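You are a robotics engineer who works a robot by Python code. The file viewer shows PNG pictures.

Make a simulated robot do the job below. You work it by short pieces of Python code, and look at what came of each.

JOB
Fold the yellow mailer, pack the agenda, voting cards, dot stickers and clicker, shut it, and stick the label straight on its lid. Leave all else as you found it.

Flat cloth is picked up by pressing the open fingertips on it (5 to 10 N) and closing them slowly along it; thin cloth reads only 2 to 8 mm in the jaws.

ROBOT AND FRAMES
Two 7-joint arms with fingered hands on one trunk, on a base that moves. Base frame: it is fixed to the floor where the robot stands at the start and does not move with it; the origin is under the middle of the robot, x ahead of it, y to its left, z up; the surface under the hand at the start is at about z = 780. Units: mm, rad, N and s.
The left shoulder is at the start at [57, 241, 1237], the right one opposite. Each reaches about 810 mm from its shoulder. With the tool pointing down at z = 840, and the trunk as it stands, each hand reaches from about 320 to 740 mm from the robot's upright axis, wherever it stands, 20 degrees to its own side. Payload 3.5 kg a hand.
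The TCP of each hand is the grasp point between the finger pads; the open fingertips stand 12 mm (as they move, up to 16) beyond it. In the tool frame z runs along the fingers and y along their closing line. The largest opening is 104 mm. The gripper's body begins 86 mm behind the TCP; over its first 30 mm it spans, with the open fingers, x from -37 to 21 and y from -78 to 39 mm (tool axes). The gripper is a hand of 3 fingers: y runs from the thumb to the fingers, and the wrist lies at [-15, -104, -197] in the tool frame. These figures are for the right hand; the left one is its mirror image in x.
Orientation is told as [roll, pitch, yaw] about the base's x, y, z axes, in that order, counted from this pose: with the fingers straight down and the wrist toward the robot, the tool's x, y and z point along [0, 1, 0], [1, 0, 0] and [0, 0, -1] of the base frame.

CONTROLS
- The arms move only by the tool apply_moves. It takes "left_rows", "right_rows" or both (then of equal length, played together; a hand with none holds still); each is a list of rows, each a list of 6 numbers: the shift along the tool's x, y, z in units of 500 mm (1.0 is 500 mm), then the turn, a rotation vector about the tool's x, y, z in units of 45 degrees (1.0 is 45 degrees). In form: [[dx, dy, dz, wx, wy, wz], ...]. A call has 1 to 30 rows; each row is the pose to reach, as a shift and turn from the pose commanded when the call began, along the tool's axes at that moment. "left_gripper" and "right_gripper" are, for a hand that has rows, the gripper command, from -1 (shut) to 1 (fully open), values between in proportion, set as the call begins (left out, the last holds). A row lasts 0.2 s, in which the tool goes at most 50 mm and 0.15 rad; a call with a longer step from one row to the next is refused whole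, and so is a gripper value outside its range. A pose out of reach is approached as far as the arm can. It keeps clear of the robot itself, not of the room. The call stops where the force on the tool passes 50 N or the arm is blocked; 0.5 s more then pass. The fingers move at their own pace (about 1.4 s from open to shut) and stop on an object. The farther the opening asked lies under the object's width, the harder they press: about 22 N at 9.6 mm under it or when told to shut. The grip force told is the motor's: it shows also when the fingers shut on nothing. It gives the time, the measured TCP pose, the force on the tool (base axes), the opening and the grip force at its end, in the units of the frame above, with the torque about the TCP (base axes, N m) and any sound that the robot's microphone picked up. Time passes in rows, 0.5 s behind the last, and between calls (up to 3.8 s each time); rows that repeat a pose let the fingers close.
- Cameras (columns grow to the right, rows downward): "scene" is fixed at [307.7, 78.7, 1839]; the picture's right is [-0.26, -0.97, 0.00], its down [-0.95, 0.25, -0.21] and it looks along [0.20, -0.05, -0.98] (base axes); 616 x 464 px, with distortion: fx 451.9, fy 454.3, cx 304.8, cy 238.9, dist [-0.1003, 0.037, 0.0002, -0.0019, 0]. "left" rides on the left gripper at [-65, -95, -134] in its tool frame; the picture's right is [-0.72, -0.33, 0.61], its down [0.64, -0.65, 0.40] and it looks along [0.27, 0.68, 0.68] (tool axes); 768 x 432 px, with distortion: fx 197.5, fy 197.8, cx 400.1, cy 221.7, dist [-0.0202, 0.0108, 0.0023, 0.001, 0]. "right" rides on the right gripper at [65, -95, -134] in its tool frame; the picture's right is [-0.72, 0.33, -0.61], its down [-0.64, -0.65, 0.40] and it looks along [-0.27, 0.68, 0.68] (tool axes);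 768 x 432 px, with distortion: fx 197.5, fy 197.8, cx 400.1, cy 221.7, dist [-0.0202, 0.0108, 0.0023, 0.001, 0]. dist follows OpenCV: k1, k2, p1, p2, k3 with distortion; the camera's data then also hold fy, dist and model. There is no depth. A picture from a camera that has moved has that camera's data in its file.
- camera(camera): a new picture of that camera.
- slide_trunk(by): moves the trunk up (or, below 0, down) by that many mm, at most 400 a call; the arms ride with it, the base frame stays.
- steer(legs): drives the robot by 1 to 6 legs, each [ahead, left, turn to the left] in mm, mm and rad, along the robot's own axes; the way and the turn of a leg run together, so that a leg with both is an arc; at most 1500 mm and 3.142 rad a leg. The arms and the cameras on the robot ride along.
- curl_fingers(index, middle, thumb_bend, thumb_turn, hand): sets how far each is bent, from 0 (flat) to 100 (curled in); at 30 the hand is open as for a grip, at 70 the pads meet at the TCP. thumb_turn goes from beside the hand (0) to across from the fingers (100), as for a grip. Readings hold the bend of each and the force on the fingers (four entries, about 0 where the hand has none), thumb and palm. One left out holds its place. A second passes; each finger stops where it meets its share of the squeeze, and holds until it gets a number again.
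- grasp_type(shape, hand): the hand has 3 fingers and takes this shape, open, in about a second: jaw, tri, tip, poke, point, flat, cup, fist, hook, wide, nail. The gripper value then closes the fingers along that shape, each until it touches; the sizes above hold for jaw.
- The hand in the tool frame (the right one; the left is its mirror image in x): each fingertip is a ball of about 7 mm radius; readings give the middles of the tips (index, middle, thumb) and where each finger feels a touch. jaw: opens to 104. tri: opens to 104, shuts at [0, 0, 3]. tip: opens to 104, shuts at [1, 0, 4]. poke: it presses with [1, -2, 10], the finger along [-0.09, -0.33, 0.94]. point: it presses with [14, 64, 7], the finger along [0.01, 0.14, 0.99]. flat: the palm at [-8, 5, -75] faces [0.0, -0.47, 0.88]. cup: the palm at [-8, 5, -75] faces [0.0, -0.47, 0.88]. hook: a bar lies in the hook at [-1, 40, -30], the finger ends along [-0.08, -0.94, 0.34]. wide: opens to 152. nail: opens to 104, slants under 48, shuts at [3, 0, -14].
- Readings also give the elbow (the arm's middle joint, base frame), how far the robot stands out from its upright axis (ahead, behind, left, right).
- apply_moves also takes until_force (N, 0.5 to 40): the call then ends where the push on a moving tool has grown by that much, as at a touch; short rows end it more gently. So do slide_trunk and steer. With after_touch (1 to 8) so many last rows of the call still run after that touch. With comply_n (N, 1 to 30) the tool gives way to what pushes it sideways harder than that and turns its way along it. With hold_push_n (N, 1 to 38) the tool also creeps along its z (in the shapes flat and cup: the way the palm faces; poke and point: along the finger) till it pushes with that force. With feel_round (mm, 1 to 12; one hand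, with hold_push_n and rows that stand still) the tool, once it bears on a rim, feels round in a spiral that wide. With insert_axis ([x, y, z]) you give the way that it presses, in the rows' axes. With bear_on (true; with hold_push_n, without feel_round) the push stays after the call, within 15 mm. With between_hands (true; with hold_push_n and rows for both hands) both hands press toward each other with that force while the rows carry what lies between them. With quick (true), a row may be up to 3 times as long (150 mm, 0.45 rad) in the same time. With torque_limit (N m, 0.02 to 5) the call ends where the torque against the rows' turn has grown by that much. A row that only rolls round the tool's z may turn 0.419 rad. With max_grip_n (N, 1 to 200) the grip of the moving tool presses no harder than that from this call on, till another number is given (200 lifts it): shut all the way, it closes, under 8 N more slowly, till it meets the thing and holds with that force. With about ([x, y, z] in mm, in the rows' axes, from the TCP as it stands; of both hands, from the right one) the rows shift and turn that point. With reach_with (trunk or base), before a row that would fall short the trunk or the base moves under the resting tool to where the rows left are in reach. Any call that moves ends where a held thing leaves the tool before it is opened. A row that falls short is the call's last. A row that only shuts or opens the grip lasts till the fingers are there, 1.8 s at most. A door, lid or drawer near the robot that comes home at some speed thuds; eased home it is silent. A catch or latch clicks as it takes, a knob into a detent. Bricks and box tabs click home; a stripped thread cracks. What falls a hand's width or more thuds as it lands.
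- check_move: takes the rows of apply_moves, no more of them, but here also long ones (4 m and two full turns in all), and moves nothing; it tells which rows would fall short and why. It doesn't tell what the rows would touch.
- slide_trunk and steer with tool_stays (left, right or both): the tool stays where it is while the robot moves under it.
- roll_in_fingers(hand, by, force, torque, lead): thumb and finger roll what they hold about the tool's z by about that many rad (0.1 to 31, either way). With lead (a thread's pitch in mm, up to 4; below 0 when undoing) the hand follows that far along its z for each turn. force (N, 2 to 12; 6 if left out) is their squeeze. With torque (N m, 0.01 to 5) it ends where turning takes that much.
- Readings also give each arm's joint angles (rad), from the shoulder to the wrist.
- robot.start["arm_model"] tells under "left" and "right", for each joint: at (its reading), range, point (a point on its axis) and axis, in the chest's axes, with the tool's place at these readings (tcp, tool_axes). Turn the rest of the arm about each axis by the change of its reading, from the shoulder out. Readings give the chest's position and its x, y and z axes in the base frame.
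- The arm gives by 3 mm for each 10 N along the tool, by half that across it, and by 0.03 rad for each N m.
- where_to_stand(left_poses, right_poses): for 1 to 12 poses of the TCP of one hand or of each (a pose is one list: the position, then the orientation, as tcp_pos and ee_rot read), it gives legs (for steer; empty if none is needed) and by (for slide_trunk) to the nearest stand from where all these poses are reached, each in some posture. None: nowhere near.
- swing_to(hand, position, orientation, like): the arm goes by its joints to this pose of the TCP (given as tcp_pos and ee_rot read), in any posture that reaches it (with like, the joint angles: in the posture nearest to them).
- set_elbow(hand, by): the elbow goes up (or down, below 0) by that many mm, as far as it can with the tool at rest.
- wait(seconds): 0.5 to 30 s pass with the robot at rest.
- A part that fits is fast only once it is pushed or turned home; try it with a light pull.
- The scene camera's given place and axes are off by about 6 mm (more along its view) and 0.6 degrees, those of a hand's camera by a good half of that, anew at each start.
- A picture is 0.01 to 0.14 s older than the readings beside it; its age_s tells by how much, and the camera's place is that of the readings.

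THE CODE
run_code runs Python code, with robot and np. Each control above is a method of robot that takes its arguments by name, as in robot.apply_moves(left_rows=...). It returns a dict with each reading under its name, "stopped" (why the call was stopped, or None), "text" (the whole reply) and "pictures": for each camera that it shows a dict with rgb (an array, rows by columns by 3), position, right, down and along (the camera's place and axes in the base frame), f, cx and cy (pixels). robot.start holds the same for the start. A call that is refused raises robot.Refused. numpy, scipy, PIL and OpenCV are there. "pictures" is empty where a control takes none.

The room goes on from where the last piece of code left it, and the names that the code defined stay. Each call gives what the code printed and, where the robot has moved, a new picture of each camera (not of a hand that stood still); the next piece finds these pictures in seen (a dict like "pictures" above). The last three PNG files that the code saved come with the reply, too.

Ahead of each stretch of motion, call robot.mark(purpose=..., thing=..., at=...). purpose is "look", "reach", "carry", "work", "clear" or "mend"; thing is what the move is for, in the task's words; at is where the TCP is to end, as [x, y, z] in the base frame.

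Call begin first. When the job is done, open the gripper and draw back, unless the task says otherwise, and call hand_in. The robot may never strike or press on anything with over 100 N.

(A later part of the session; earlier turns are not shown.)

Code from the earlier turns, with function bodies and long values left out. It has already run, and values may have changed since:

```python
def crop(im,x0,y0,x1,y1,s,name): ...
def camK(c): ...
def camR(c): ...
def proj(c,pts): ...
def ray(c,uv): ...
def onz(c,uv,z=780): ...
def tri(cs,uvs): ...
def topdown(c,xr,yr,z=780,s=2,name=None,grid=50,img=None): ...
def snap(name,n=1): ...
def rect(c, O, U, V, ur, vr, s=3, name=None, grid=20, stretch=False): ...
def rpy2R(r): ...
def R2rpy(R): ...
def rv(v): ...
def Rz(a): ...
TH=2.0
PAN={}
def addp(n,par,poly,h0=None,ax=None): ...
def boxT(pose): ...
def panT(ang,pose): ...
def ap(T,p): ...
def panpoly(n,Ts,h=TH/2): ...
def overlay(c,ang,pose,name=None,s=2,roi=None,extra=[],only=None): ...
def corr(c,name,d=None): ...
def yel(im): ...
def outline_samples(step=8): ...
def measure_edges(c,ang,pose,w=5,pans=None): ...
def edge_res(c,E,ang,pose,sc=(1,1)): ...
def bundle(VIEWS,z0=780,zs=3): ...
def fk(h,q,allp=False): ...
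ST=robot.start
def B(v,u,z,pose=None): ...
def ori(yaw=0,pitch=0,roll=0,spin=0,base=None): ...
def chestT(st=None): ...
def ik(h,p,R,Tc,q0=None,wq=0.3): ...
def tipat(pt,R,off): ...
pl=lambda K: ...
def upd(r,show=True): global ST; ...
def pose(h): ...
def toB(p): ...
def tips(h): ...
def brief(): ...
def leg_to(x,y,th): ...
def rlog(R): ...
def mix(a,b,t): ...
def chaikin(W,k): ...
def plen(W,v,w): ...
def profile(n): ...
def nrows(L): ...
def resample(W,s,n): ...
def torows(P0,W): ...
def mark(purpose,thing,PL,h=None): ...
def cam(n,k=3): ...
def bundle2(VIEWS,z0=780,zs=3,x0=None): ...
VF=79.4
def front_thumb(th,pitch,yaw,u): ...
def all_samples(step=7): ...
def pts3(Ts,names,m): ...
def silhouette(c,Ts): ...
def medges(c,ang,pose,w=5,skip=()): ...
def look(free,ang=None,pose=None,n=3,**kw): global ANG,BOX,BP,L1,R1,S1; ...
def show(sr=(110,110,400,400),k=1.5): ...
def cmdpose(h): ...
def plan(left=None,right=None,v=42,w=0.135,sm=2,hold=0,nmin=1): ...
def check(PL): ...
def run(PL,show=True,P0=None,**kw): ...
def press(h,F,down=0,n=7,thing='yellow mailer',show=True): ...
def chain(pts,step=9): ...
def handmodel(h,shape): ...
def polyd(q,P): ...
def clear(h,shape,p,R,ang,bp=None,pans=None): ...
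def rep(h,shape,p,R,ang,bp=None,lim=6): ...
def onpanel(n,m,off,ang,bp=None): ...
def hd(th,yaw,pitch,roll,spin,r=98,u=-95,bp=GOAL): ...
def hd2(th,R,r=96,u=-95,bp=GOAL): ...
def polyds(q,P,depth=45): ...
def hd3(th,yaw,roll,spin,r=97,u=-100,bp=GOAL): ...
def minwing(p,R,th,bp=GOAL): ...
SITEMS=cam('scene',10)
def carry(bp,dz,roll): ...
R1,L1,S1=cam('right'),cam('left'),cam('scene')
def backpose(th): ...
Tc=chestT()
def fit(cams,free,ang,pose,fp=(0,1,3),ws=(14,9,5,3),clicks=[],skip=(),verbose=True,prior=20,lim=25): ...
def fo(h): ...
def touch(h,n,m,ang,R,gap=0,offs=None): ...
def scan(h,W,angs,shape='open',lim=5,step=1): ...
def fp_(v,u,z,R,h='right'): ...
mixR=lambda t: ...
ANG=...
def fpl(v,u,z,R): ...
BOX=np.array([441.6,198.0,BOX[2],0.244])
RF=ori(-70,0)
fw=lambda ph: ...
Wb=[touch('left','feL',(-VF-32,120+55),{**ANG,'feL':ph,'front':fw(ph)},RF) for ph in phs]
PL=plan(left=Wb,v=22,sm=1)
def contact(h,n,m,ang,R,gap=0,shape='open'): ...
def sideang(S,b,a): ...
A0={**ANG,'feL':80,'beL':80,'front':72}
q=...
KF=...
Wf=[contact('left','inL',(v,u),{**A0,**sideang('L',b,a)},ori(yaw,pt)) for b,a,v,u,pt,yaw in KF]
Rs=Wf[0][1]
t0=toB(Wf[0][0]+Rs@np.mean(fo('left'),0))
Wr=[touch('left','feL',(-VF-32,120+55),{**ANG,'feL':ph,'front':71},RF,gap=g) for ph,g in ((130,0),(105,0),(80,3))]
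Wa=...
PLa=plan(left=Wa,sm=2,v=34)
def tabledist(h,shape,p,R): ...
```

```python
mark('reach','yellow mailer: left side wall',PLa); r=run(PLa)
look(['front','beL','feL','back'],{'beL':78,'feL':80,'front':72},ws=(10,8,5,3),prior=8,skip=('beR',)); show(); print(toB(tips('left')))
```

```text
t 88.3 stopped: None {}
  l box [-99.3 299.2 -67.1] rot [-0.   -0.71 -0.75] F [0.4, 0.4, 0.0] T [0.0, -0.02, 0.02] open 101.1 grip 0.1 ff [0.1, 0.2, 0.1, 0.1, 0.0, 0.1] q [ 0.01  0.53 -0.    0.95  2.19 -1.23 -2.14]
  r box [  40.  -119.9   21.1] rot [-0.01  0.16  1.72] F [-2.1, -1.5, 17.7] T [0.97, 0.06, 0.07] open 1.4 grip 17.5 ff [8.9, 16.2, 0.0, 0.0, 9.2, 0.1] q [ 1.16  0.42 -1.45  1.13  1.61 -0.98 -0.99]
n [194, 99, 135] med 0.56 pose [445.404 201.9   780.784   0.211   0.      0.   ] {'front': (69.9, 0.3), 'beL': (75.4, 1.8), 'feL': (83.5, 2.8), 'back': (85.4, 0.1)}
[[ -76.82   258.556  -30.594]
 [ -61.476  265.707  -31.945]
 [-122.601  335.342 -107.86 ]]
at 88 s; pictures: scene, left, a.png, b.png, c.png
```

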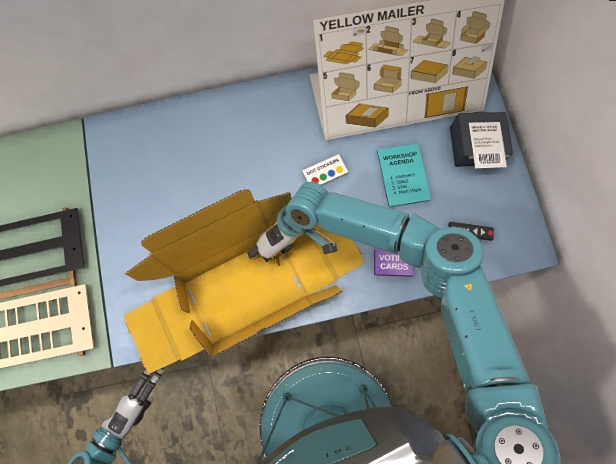

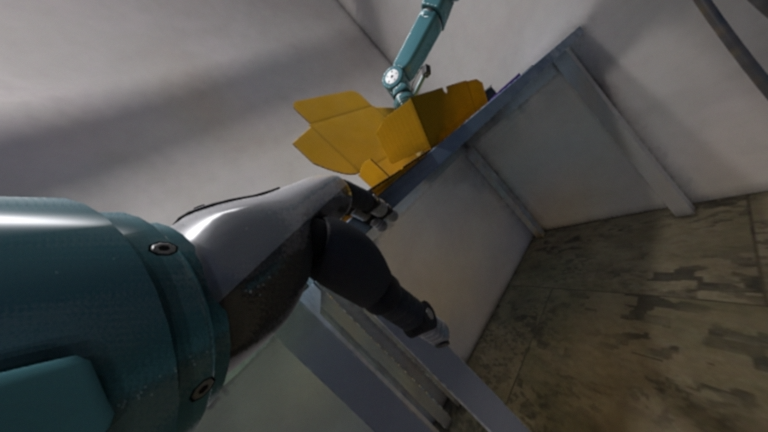

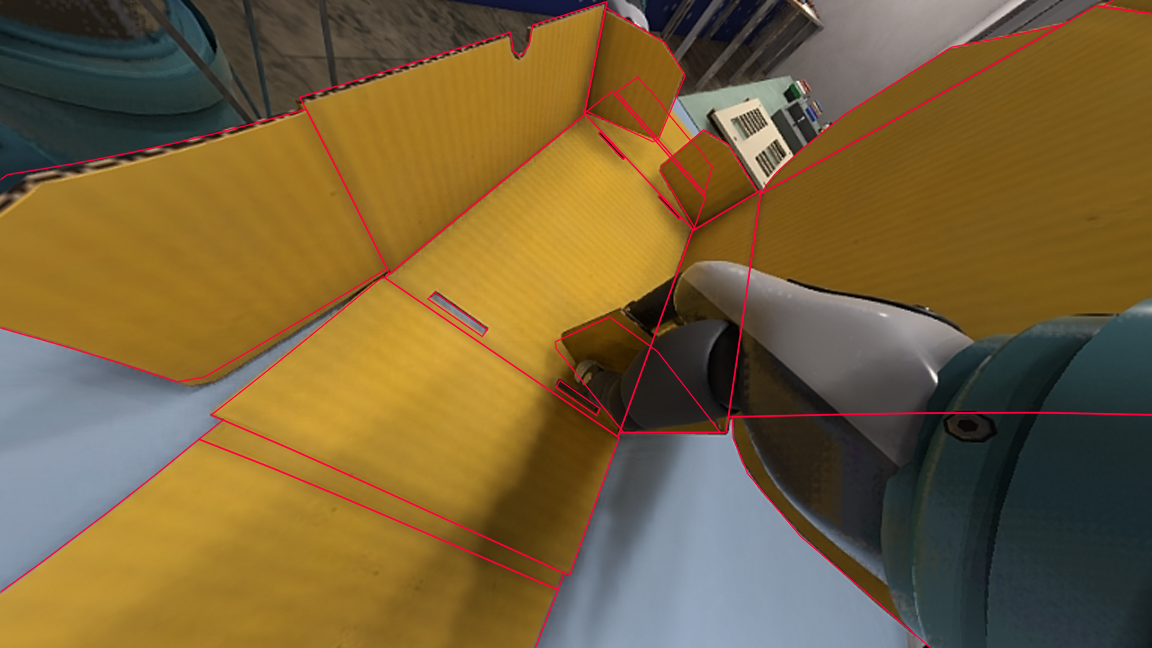

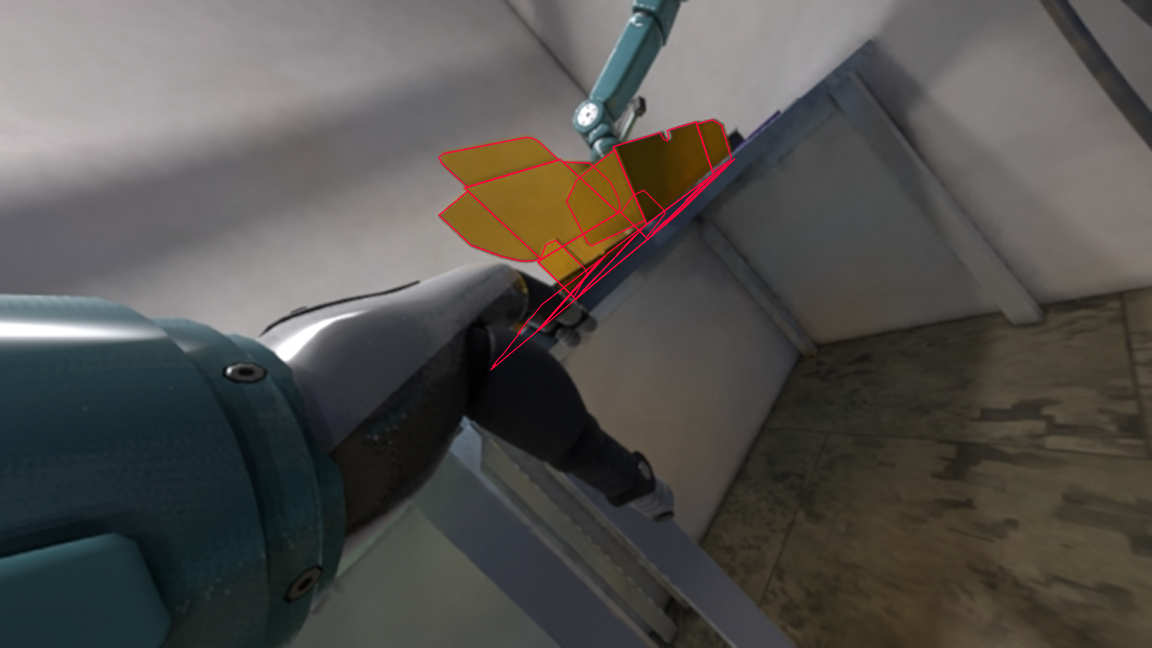

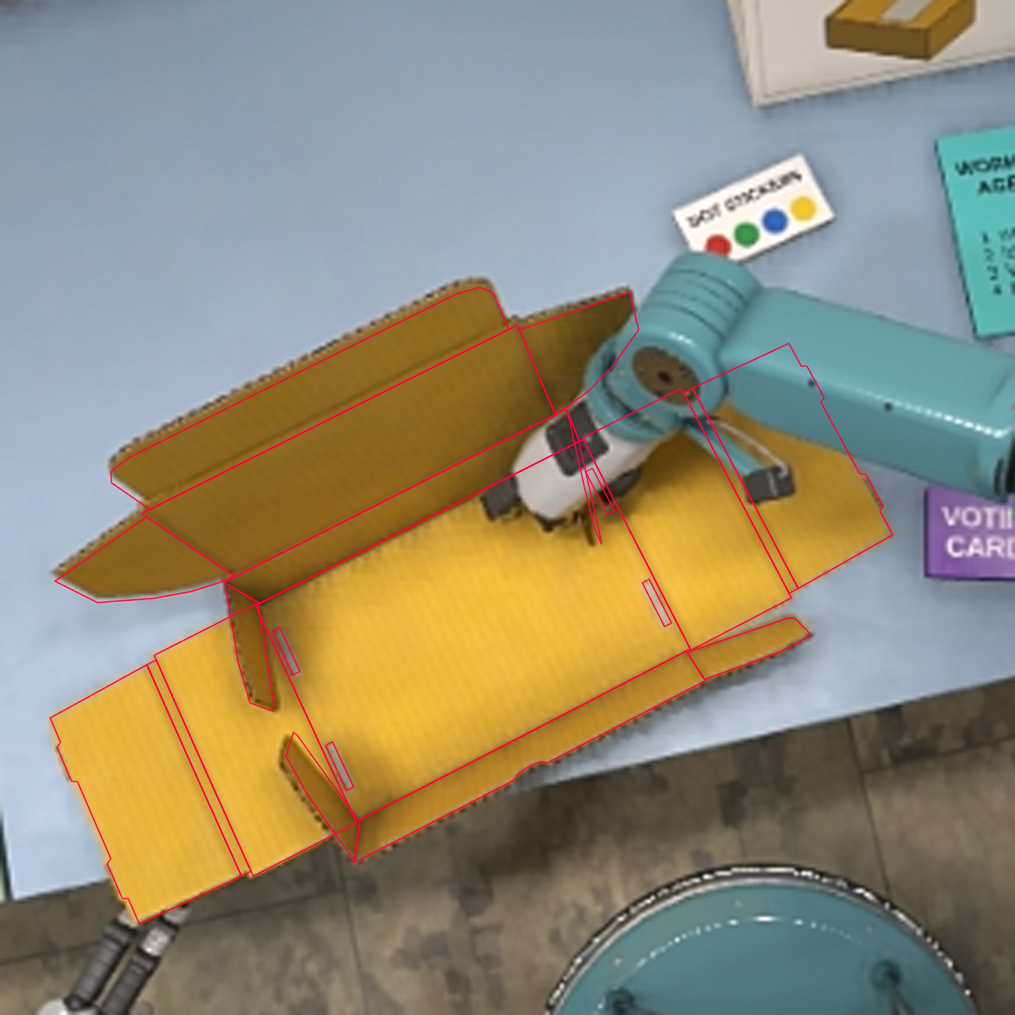

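```python
Wf=[contact('left','inL',(v,u),{**A0,**sideang('L',b,a)},ori(yaw,pt)) for b,a,v,u,pt,yaw in KF]
PL=plan(left=Wf[:6],v=20,w=0.1,sm=1); mark('work','yellow mailer: left side wall',PL); r=run(PL)
look(['front','beL','feL','back','sideL','inL'],{'beL':84,'feL':82,**sideang('L',60,3)},ws=(12,8,5,3),prior=8,skip=('beR',)); show(); print(toB(tips('left')))
```

```text
t 91.1 stopped: None {}
  l box [-30.3 254.5  93.4] rot [-0.   -0.45 -1.18] F [-1.3, 0.3, -0.3] T [0.0, 0.03, 0.03] open 101.5 grip 0.1 ff [0.0, 0.9, 0.1, 0.0, 0.1, 0.1] q [ 0.36  0.83 -0.31  1.46  1.94 -1.26 -1.46]
  r box [  40.5 -120.    21.2] rot [-0.01  0.16  1.72] F [-0.9, -2.2, 17.2] T [0.94, 0.07, 0.07] open 1.4 grip 17.0 ff [8.9, 15.8, 0.0, 0.0, 9.4, 0.0] q [ 1.16  0.42 -1.45  1.13  1.61 -0.98 -0.99]
n [200, 91, 102] med 0.48 pose [445.387 201.802 780.784   0.211   0.      0.   ] {'front': (68.8, 0.2), 'beL': (83.0, 6.3), 'feL': (84.1, 3.4), 'back': (85.0, 0.1), 'sideL': (52.1, 0.6), 'inL': (18.8, 1.3)}
[[-26.961 201.123 117.111]
 [-10.108 201.721 115.105]
 [-39.792 306.477  65.17 ]]
at 91 s; pictures: scene, left, a.png, b.png, c.png
```

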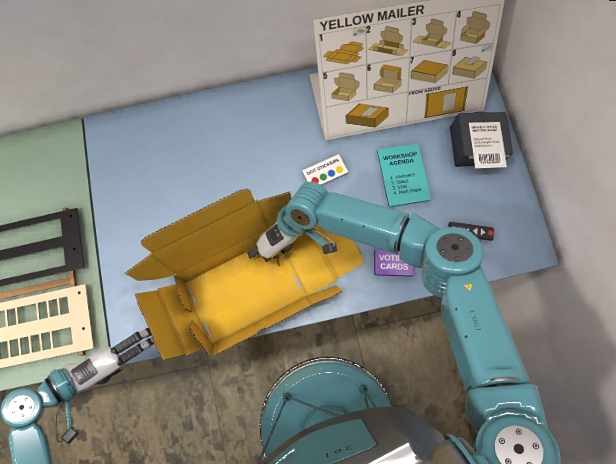

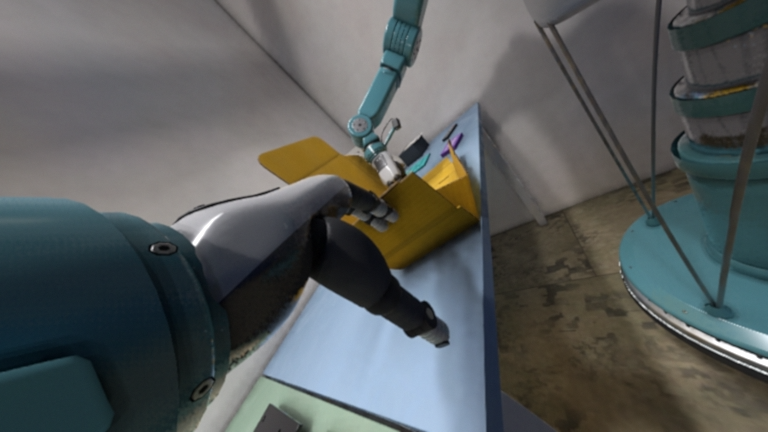

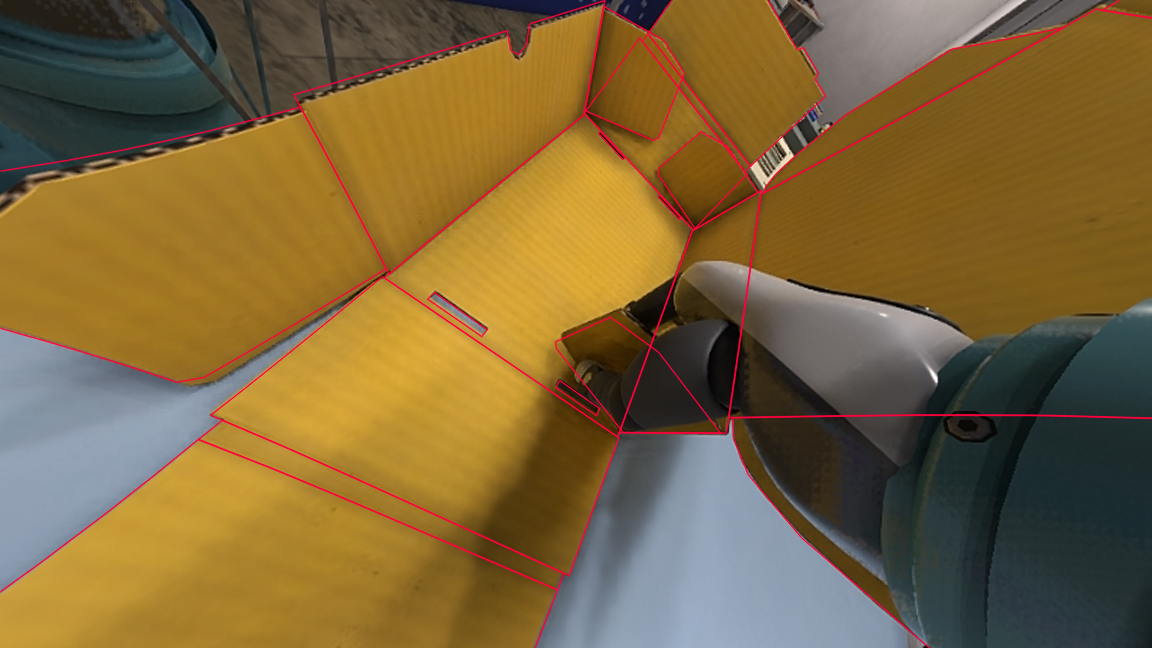

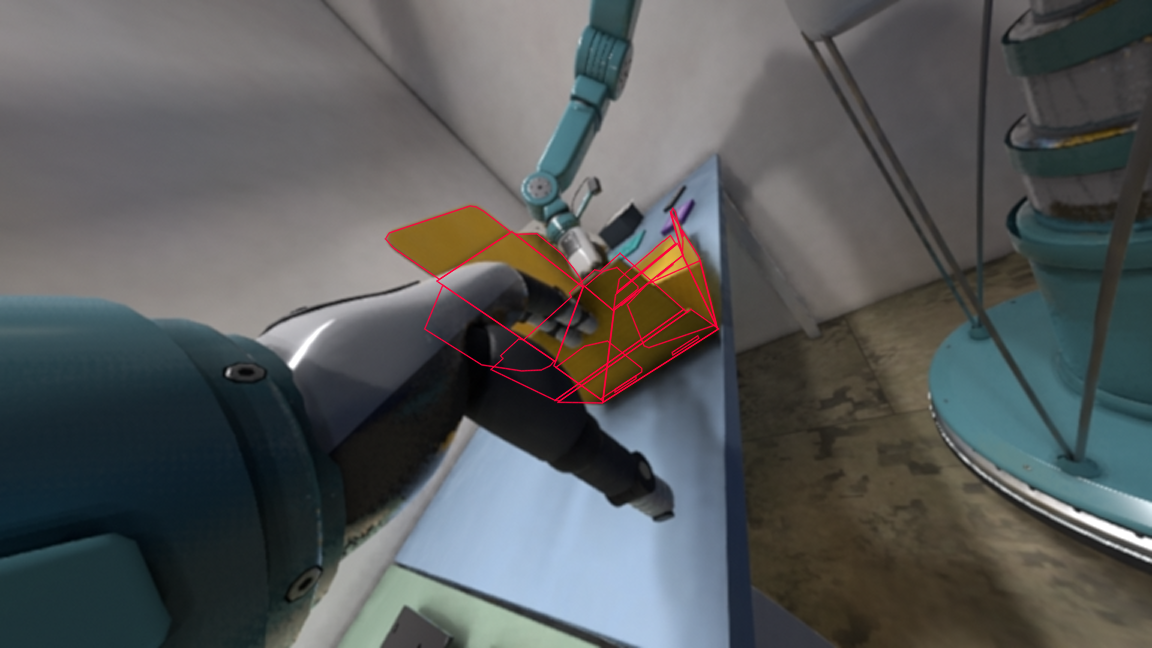

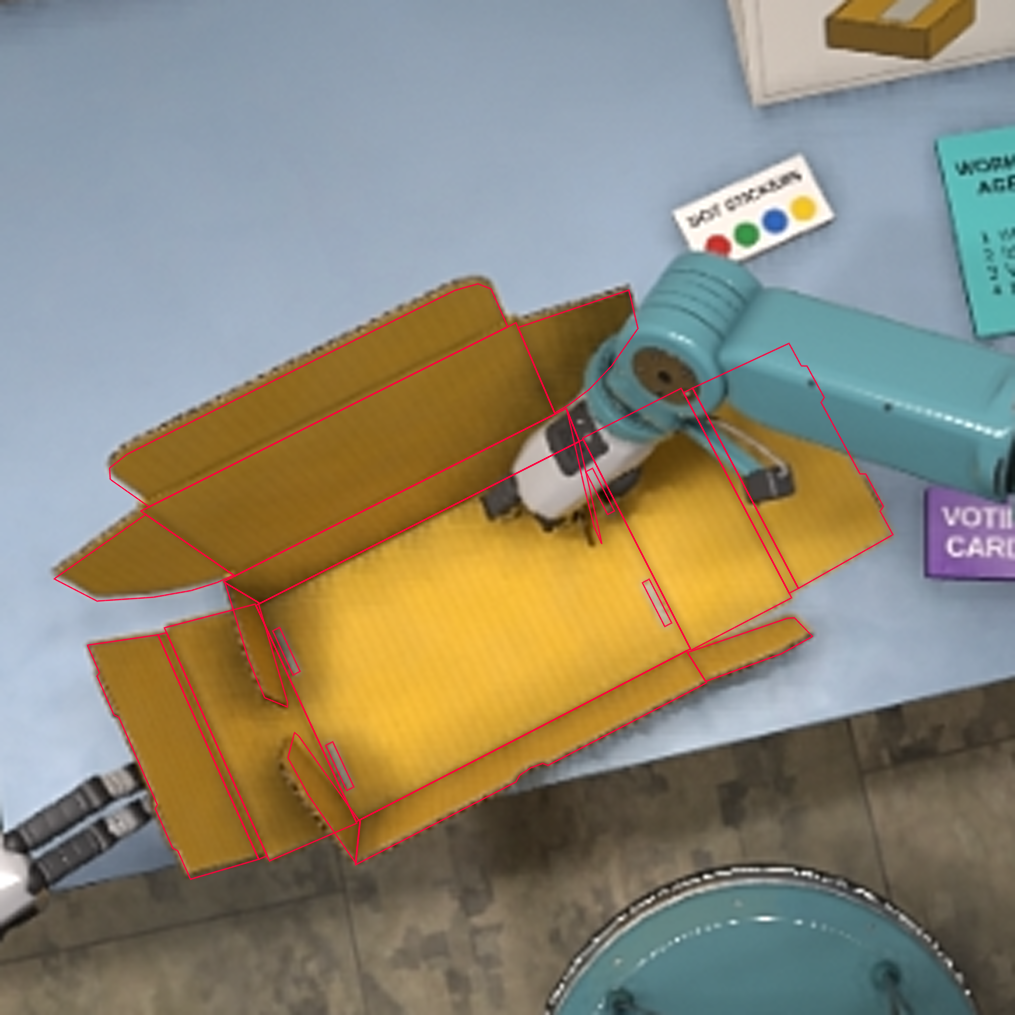

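```python
KF2=[(68,22,-10,259,19,-84),(82,24,-2,257,12,-86),(90,32,3,255,8,-86),(92,48,6,254,5,-86),(92,64,8,253,3,-86)]
Wf=[contact('left','inL',(v,u),{**A0,**sideang('L',b,a)},ori(yaw,pt)) for b,a,v,u,pt,yaw in KF2]
PL=plan(left=Wf,v=20,w=0.1,sm=1); mark('work','yellow mailer: left side wall',PL); r=run(PL)
look(['front','back','sideL','inL'],{'beL':92,'feL':92,**sideang('L',88,70)},ws=(12,8,5,3),prior=8,skip=('beR','beL','feL')); show(); print(toB(tips('left')))
crop(R1['rgb'],350,0,570,170,5,'b.png')
```

```text
t 93.4 stopped: None {}
  l box [ -0.2 133.6 109.7] rot [-0.   -0.06 -1.29] F [-1.2, 2.4, 3.2] T [-0.18, 0.0, 0.01] open 101.1 grip 0.0 ff [0.0, 3.5, 0.0, 0.1, 0.0, 0.0] q [ 0.76  0.61 -0.71  1.61  1.4  -1.31 -0.9 ]
  r box [  40.5 -119.9   21.2] rot [-0.01  0.16  1.72] F [-1.0, -1.1, 18.1] T [0.94, 0.03, 0.06] open 1.4 grip 17.8 ff [9.0, 15.5, 0.0, 0.0, 9.6, 0.0] q [ 1.16  0.42 -1.45  1.12  1.61 -0.98 -0.99]
n [144, 74, 161] med 0.44 pose [446.235 202.594 780.784   0.206   0.      0.   ] {'front': (70.2, 0.2), 'back': (85.6, 0.1), 'sideL': (91.6, 0.3), 'inL': (10.0, 4.4)}
[[ -3.555  73.528 110.159]
 [ 12.89   77.492 108.566]
 [ -6.526 192.365 103.654]]
at 93 s; pictures: scene, left, a.png, c.png, b.png
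```

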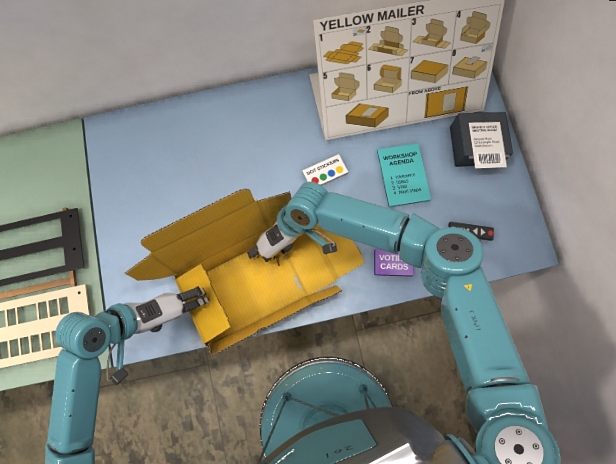

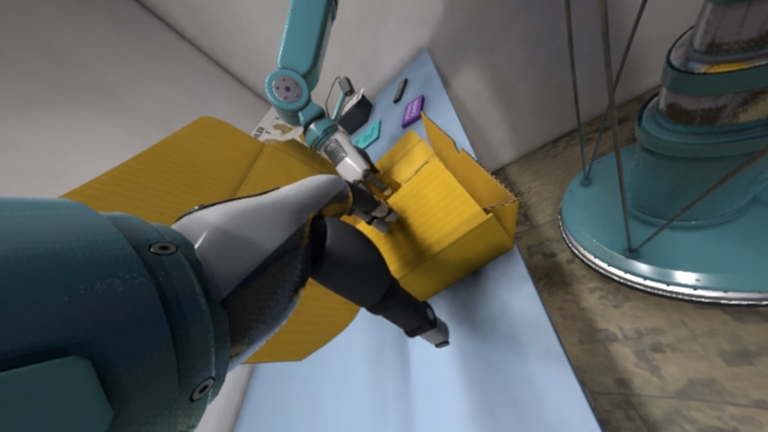

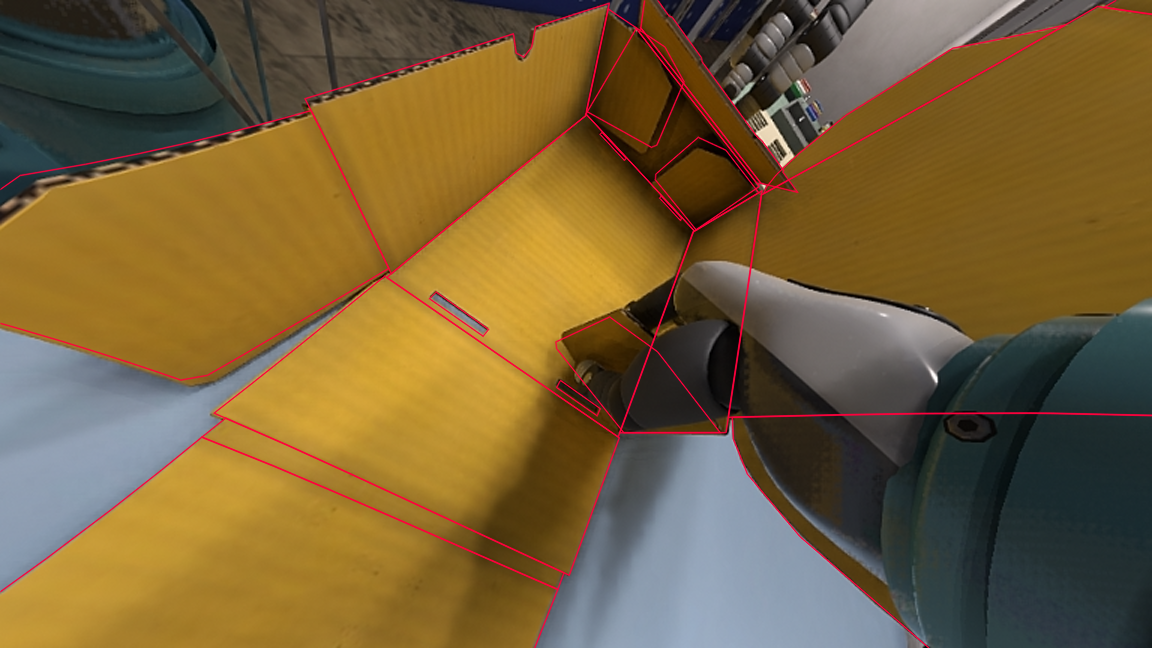

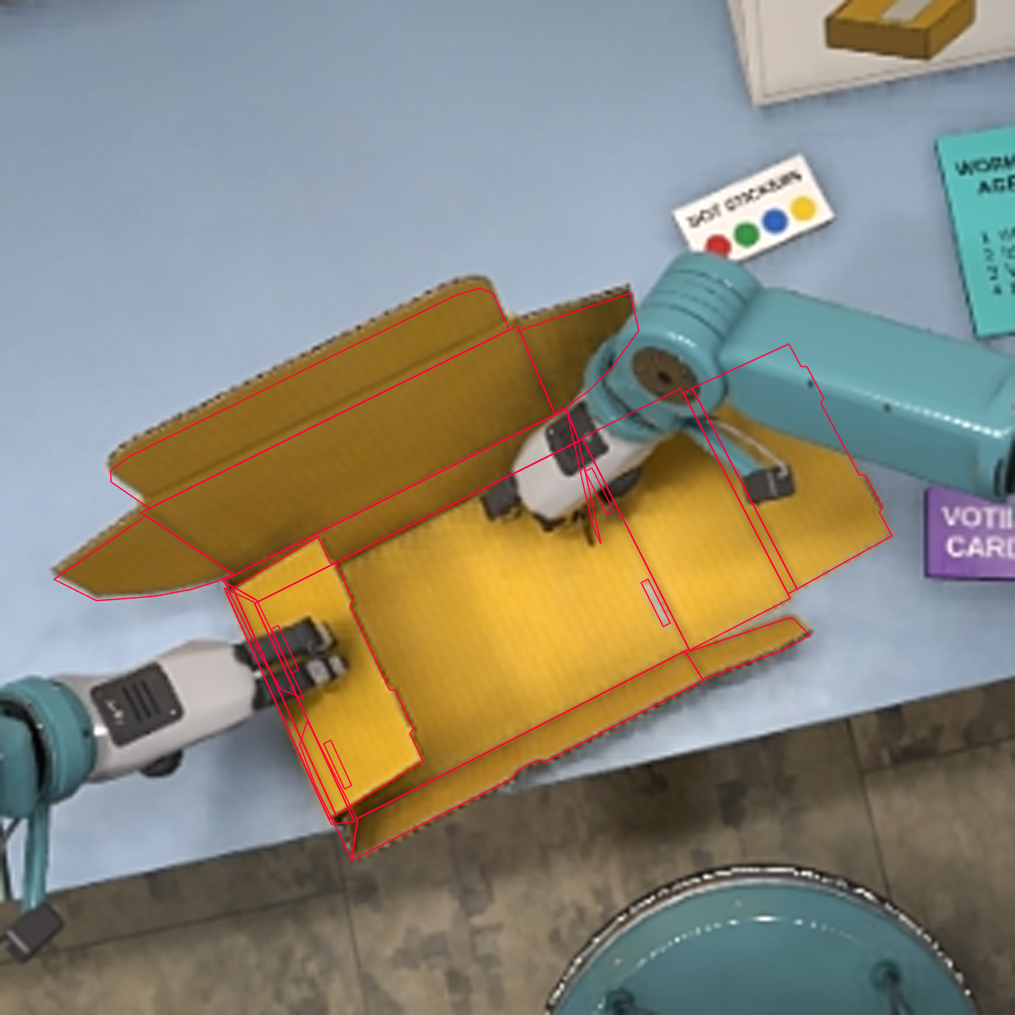

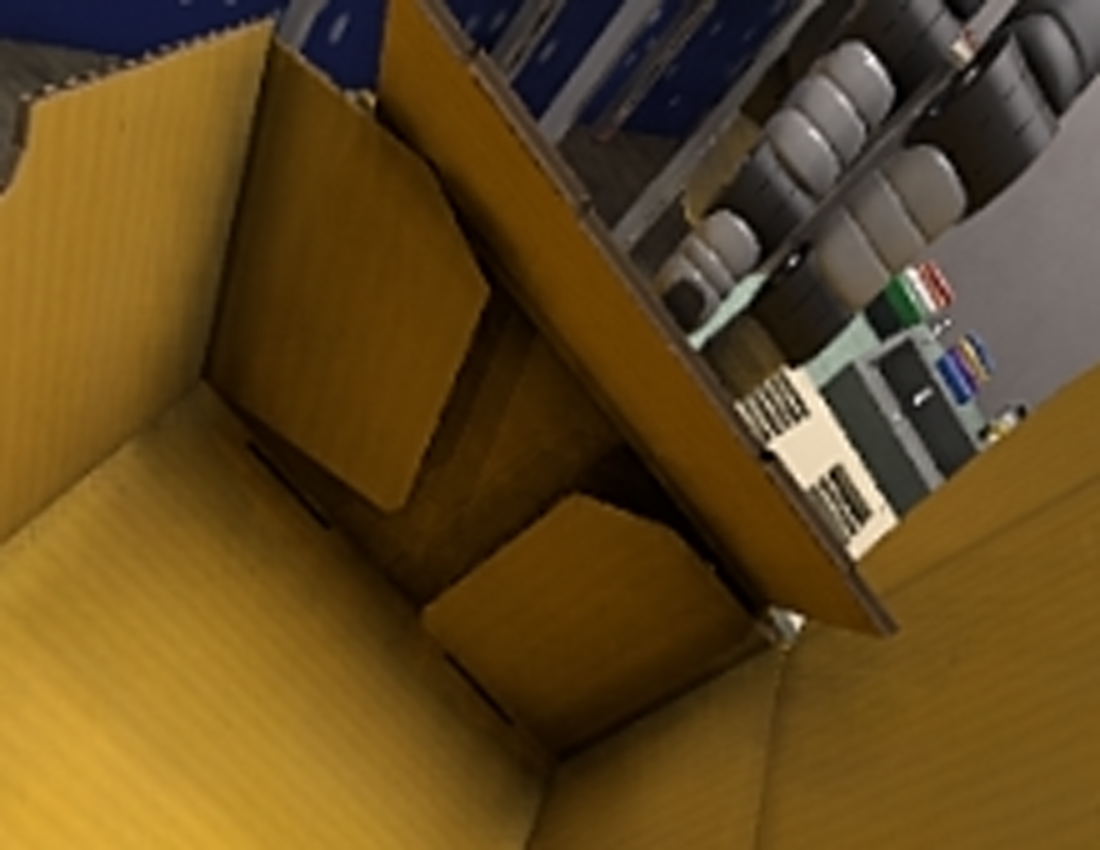

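```python
import inspect
print(ANG); print(BOX); print(A0)
brief()
```

```text
{'front': np.float64(70.22991632889462), 'feL': 92, 'feR': -9, 'back': np.float64(85.63863885609997), 'lid': -2, 'beR': 104, 'sideR': 0, 'inR': 0, 'wingR': 0, 'tuck': 0, 'beL': 92, 'sideL': np.float64(91.57158501654362), 'stripL': 52.5, 'inL': np.float64(9.984916339837122)}
[446.235 202.594 780.784   0.206]
{'front': 72, 'feL': 80, 'feR': -9, 'back': 85, 'lid': -2, 'beR': 104, 'sideR': 0, 'inR': 0, 'wingR': 0, 'tuck': 0, 'beL': 80}
t 93.4 stopped: None {}
  l box [ -1.8 133.  109.7] rot [-0.   -0.06 -1.29] F [-1.2, 2.4, 3.2] T [-0.18, 0.0, 0.01] open 101.1 grip 0.0 ff [0.0, 3.5, 0.0, 0.1, 0.0, 0.0] q [ 0.76  0.61 -0.71  1.61  1.4  -1.31 -0.9 ]
  r box [  40.1 -120.4   21.2] rot [-0.01  0.16  1.72] F [-1.0, -1.1, 18.1] T [0.94, 0.03, 0.06] open 1.4 grip 17.8 ff [9.0, 15.5, 0.0, 0.0, 9.6, 0.0] q [ 1.16  0.42 -1.45  1.12  1.61 -0.98 -0.99]
at 93 s; pictures: none, as the robot has not moved
```

```python
S1,R1,L1=cam('scene',4),cam('right',3),cam('left',3)
crop(S1['rgb'],110,110,400,400,3.5,'c.png'); crop(R1['rgb'],0,0,768,432,1.6,'a.png'); crop(L1['rgb'],0,0,768,432,1.6,'b.png')
print({k:(v['poly'] if len(v['poly'])<9 else len(v['poly'])) for k,v in PAN.items() if k in('sideL','stripL','inL','feL','beL','floor')})
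```

```text
{'floor': array([[ -79.36 , -123.008],
       [  79.36 , -123.008],
       [  79.36 ,  123.008],
       [ -79.36 ,  123.008]]), 'feL': array([[ -83.328,  120.032],
       [ -83.328,  190.464],
       [ -87.296,  194.432],
       [-137.392,  194.432],
       [-149.792,  170.624],
       [-152.768,  120.032]]), 'beL': array([[ 83.328, 120.032],
       [ 83.328, 190.464],
       [ 87.296, 194.432],
       [136.896, 194.432],
       [148.8  , 170.624],
       [151.776, 120.032]]), 'sideL': array([[-80.352, 123.008],
       [ 80.352, 123.008],
       [ 80.352, 198.4  ],
       [-80.352, 198.4  ]]), 'stripL': array([[-76.88 , 198.4  ],
       [ 76.88 , 198.4  ],
       [ 76.88 , 205.344],
       [-76.88 , 205.344]]), 'inL': 12}
at 93 s; pictures: c.png, a.png, b.png
```

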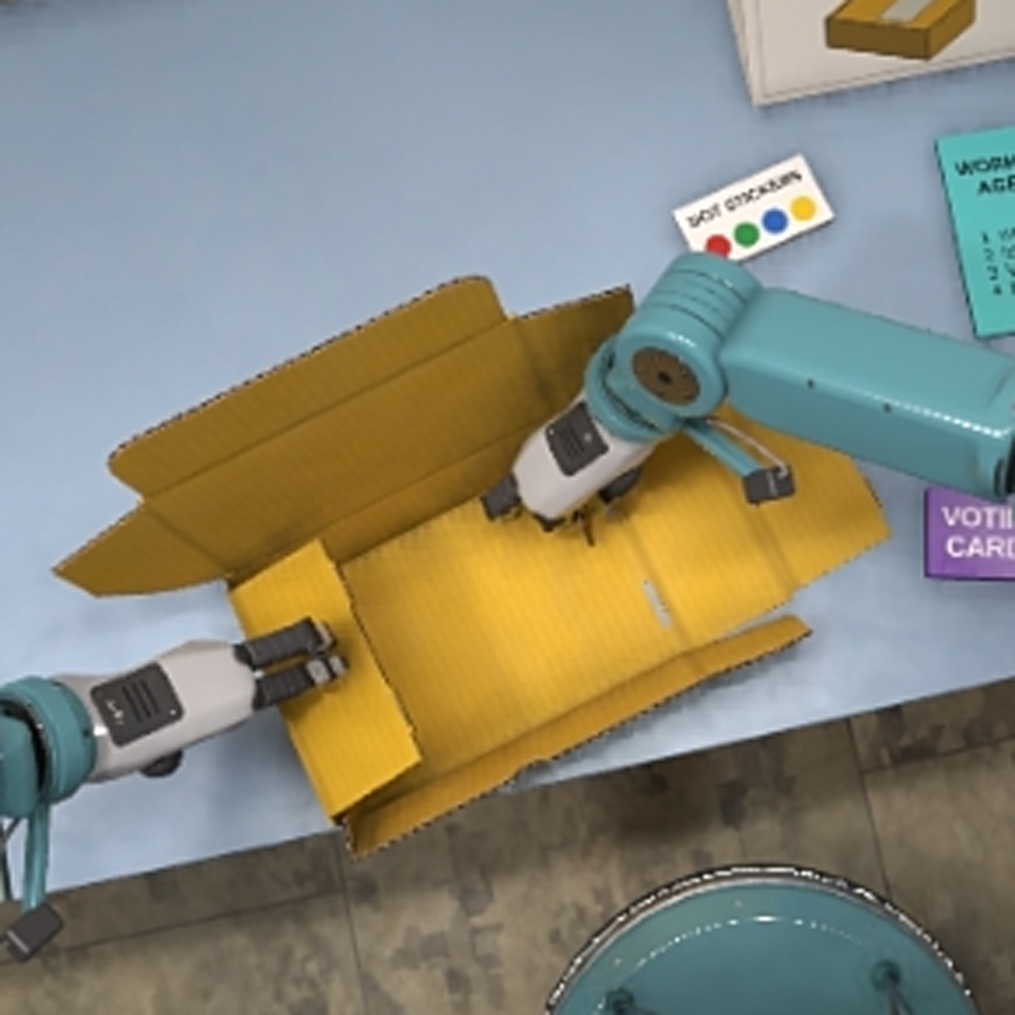

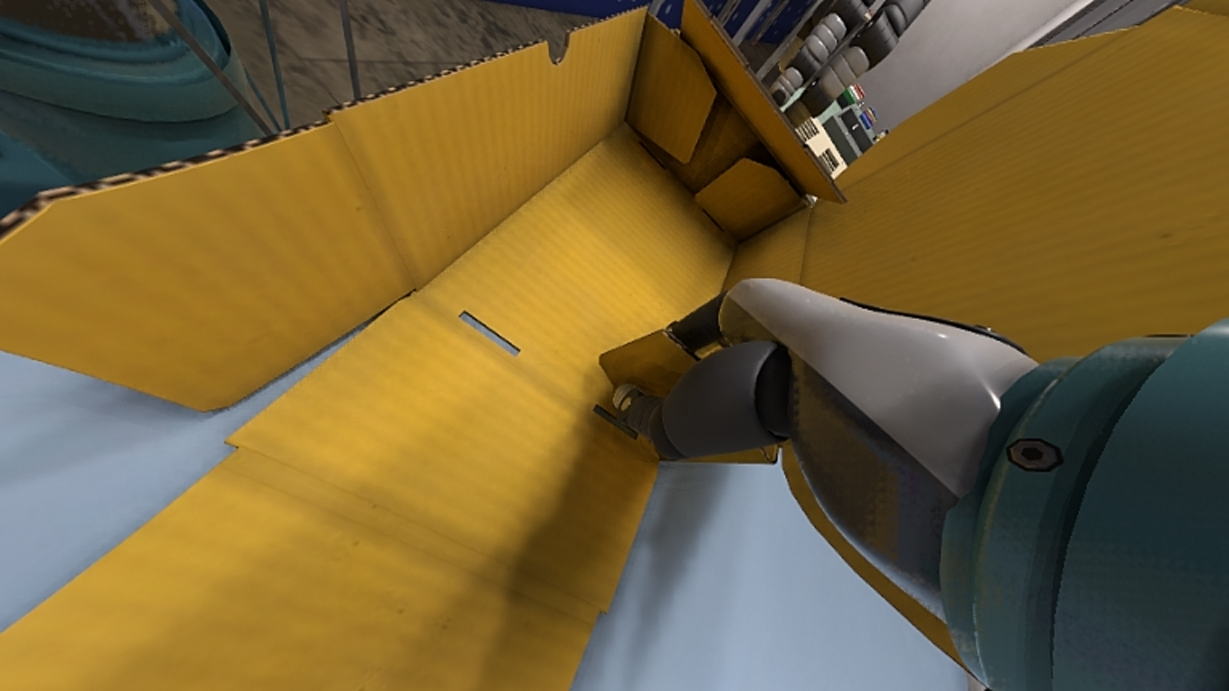

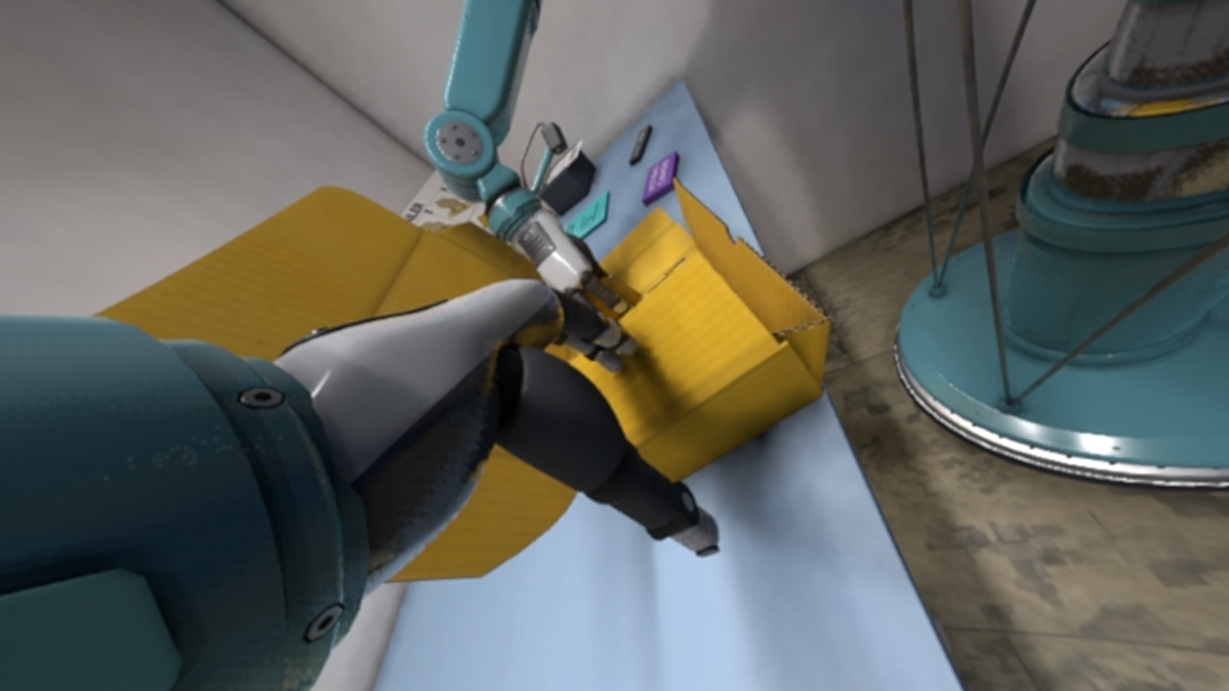

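```python
W=[]
for a,b,pit,uu in [(75,91,2,252),(90,90,-1,252),(105,90,-5,252),(120,90,-9,252),(135,90,-12,252),(150,90,-15,253),(165,90,-18,254),(178,90,-20,254)]:
    an={**A0,'front':80,'feL':90,'beL':90,**sideang('L',b,a)}
    p,R=contact('left','inL',(4,uu),an,ori(-87,pit))
    tp=toB(p+R@np.mean(fo('left'),0))
    print(a,toB(p).round(1),'tip',tp.round(1),rep('left','open',p,R,an,BOX,5))
    W.append((p,R))
print(toB(tips('left')).round(1) if False else [toB(t).round(1) for t in tips('left')])
print(check(plan(left=W,v=12)))
print(ST['left_finger touches'] if 'left_finger touches' in ST else [k for k in ST if k.startswith('left')])
```

```text
75 [ -1.6 131.4 100.6] tip [ 4.  72.5 99.2] {'inL/index': 0.4, 'inL/middle': -0.4}
90 [ -1.6 128.7  91.6] tip [ 4.  69.9 87. ] {'inL/index': 0.5, 'inL/middle': -0.5}
105 [ -1.6 127.2  82.7] tip [ 4. 69. 74.] {'inL/index': 1.1, 'inL/middle': -0.1}
120 [ -1.5 129.   73.7] tip [ 4.  71.4 61. ] {'inL/index': 1.2, 'inL/middle': -0.2}
135 [ -1.5 133.8  65.1] tip [ 4.  77.1 49.4] {'inL/index': 1.2, 'inL/middle': -0.2}
150 [ -1.4 140.8  58. ] tip [ 4.  84.9 39.4] {'inL/index': 1.2, 'inL/middle': -0.2}
165 [ -1.4 150.1  53.2] tip [ 4.  95.3 31.6] {'inL/index': 1.2, 'inL/middle': -0.2}
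178 [ -1.3 159.9  51.5] tip [  4.  105.9  28.1] {'inL/index': 1.1, 'inL/middle': -0.1}
[array([ -3.6,  73.5, 110.2]), array([ 12.9,  77.5, 108.6]), array([ -6.5, 192.4, 103.7])]
8 rows; every row is in reach
['left_tcp_pos', 'left_ee_rot', 'left_contact_force', 'left_ft_torque', 'left_opening', 'left_grasp_force', 'left_shape', 'left_bend', 'left_finger forces', 'left_fingertips', 'left_joint angles', 'left_elbow', "left joints allow a turn about the tool's z of", 'left_mean force', 'left_touch', 'left_still pressing with']
at 93 s; pictures: scene
```

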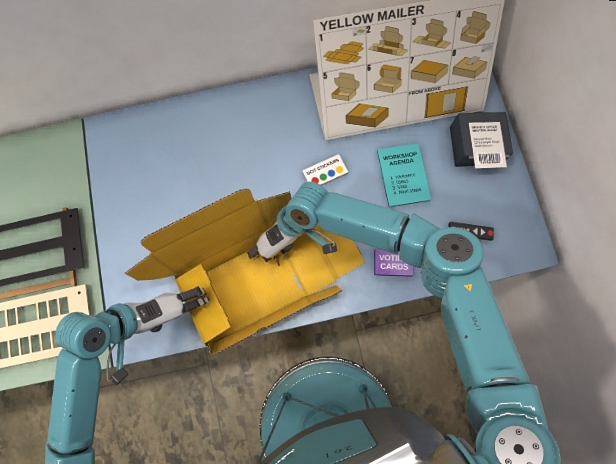

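```python
an={**A0,'front':80,'feL':90,'beL':90,**sideang('L',90,140)}
W2=W[:5]+[contact('left','inL',(4,252),an,ori(-87,-13))]
PL=plan(left=W2,v=5,sm=1); mark('work','yellow mailer',PL)
r=run(PL,until_force=12)
print([toB(t).round(1) for t in tips('left')])
look(['sideL','stripL','inL','front','back'],{'front':78,'sideL':90,'stripL':88,'inL':50},fp=(0,1,3),skip=('feL','beL','beR','feR'))
show()
```

```text
t 95.6 stopped: stopped in row 8 (left hand): the force on the tool changed by as much as was asked; the commanded pose now lies on the row's line, as far along as the tool got {}
  l box [  1.4 124.4  90.8] rot [ 0.02  0.06 -1.31] F [0.0, 0.2, 5.5] T [-0.27, -0.13, -0.07] open 101.7 grip 0.1 ff [0.1, 5.0, 0.0, 0.1, 0.0, 0.1] q [ 0.8   0.56 -0.79  1.58  1.28 -1.33 -0.85]
  r box [  40.  -120.6   21.2] rot [-0.01  0.15  1.72] F [-1.4, -0.6, 16.9] T [0.98, 0.02, 0.04] open 1.4 grip 17.2 ff [8.9, 16.4, 0.1, 0.0, 9.3, 0.0] q [ 1.16  0.42 -1.45  1.13  1.61 -0.97 -0.99]
  >> ["stopped in row 8 (left hand): the force on the tool changed by as much as was asked; the commanded pose now lies on the row's line, as far along as the tool got"]
[array([-1.7, 66.5, 84.5]), array([14.3, 67.6, 83. ]), array([ -2.2, 184.1,  91.5])]
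n [227, 110, 115] med 0.61 pose [445.029 202.185 780.784   0.207   0.      0.   ] {'sideL': (91.1, 0.3), 'stripL': (71.8, 2.2), 'inL': (50.0, 20.0), 'front': (85.8, 0.2), 'back': (84.4, 0.1)}
at 96 s; pictures: scene, left, a.png, b.png, c.png
```

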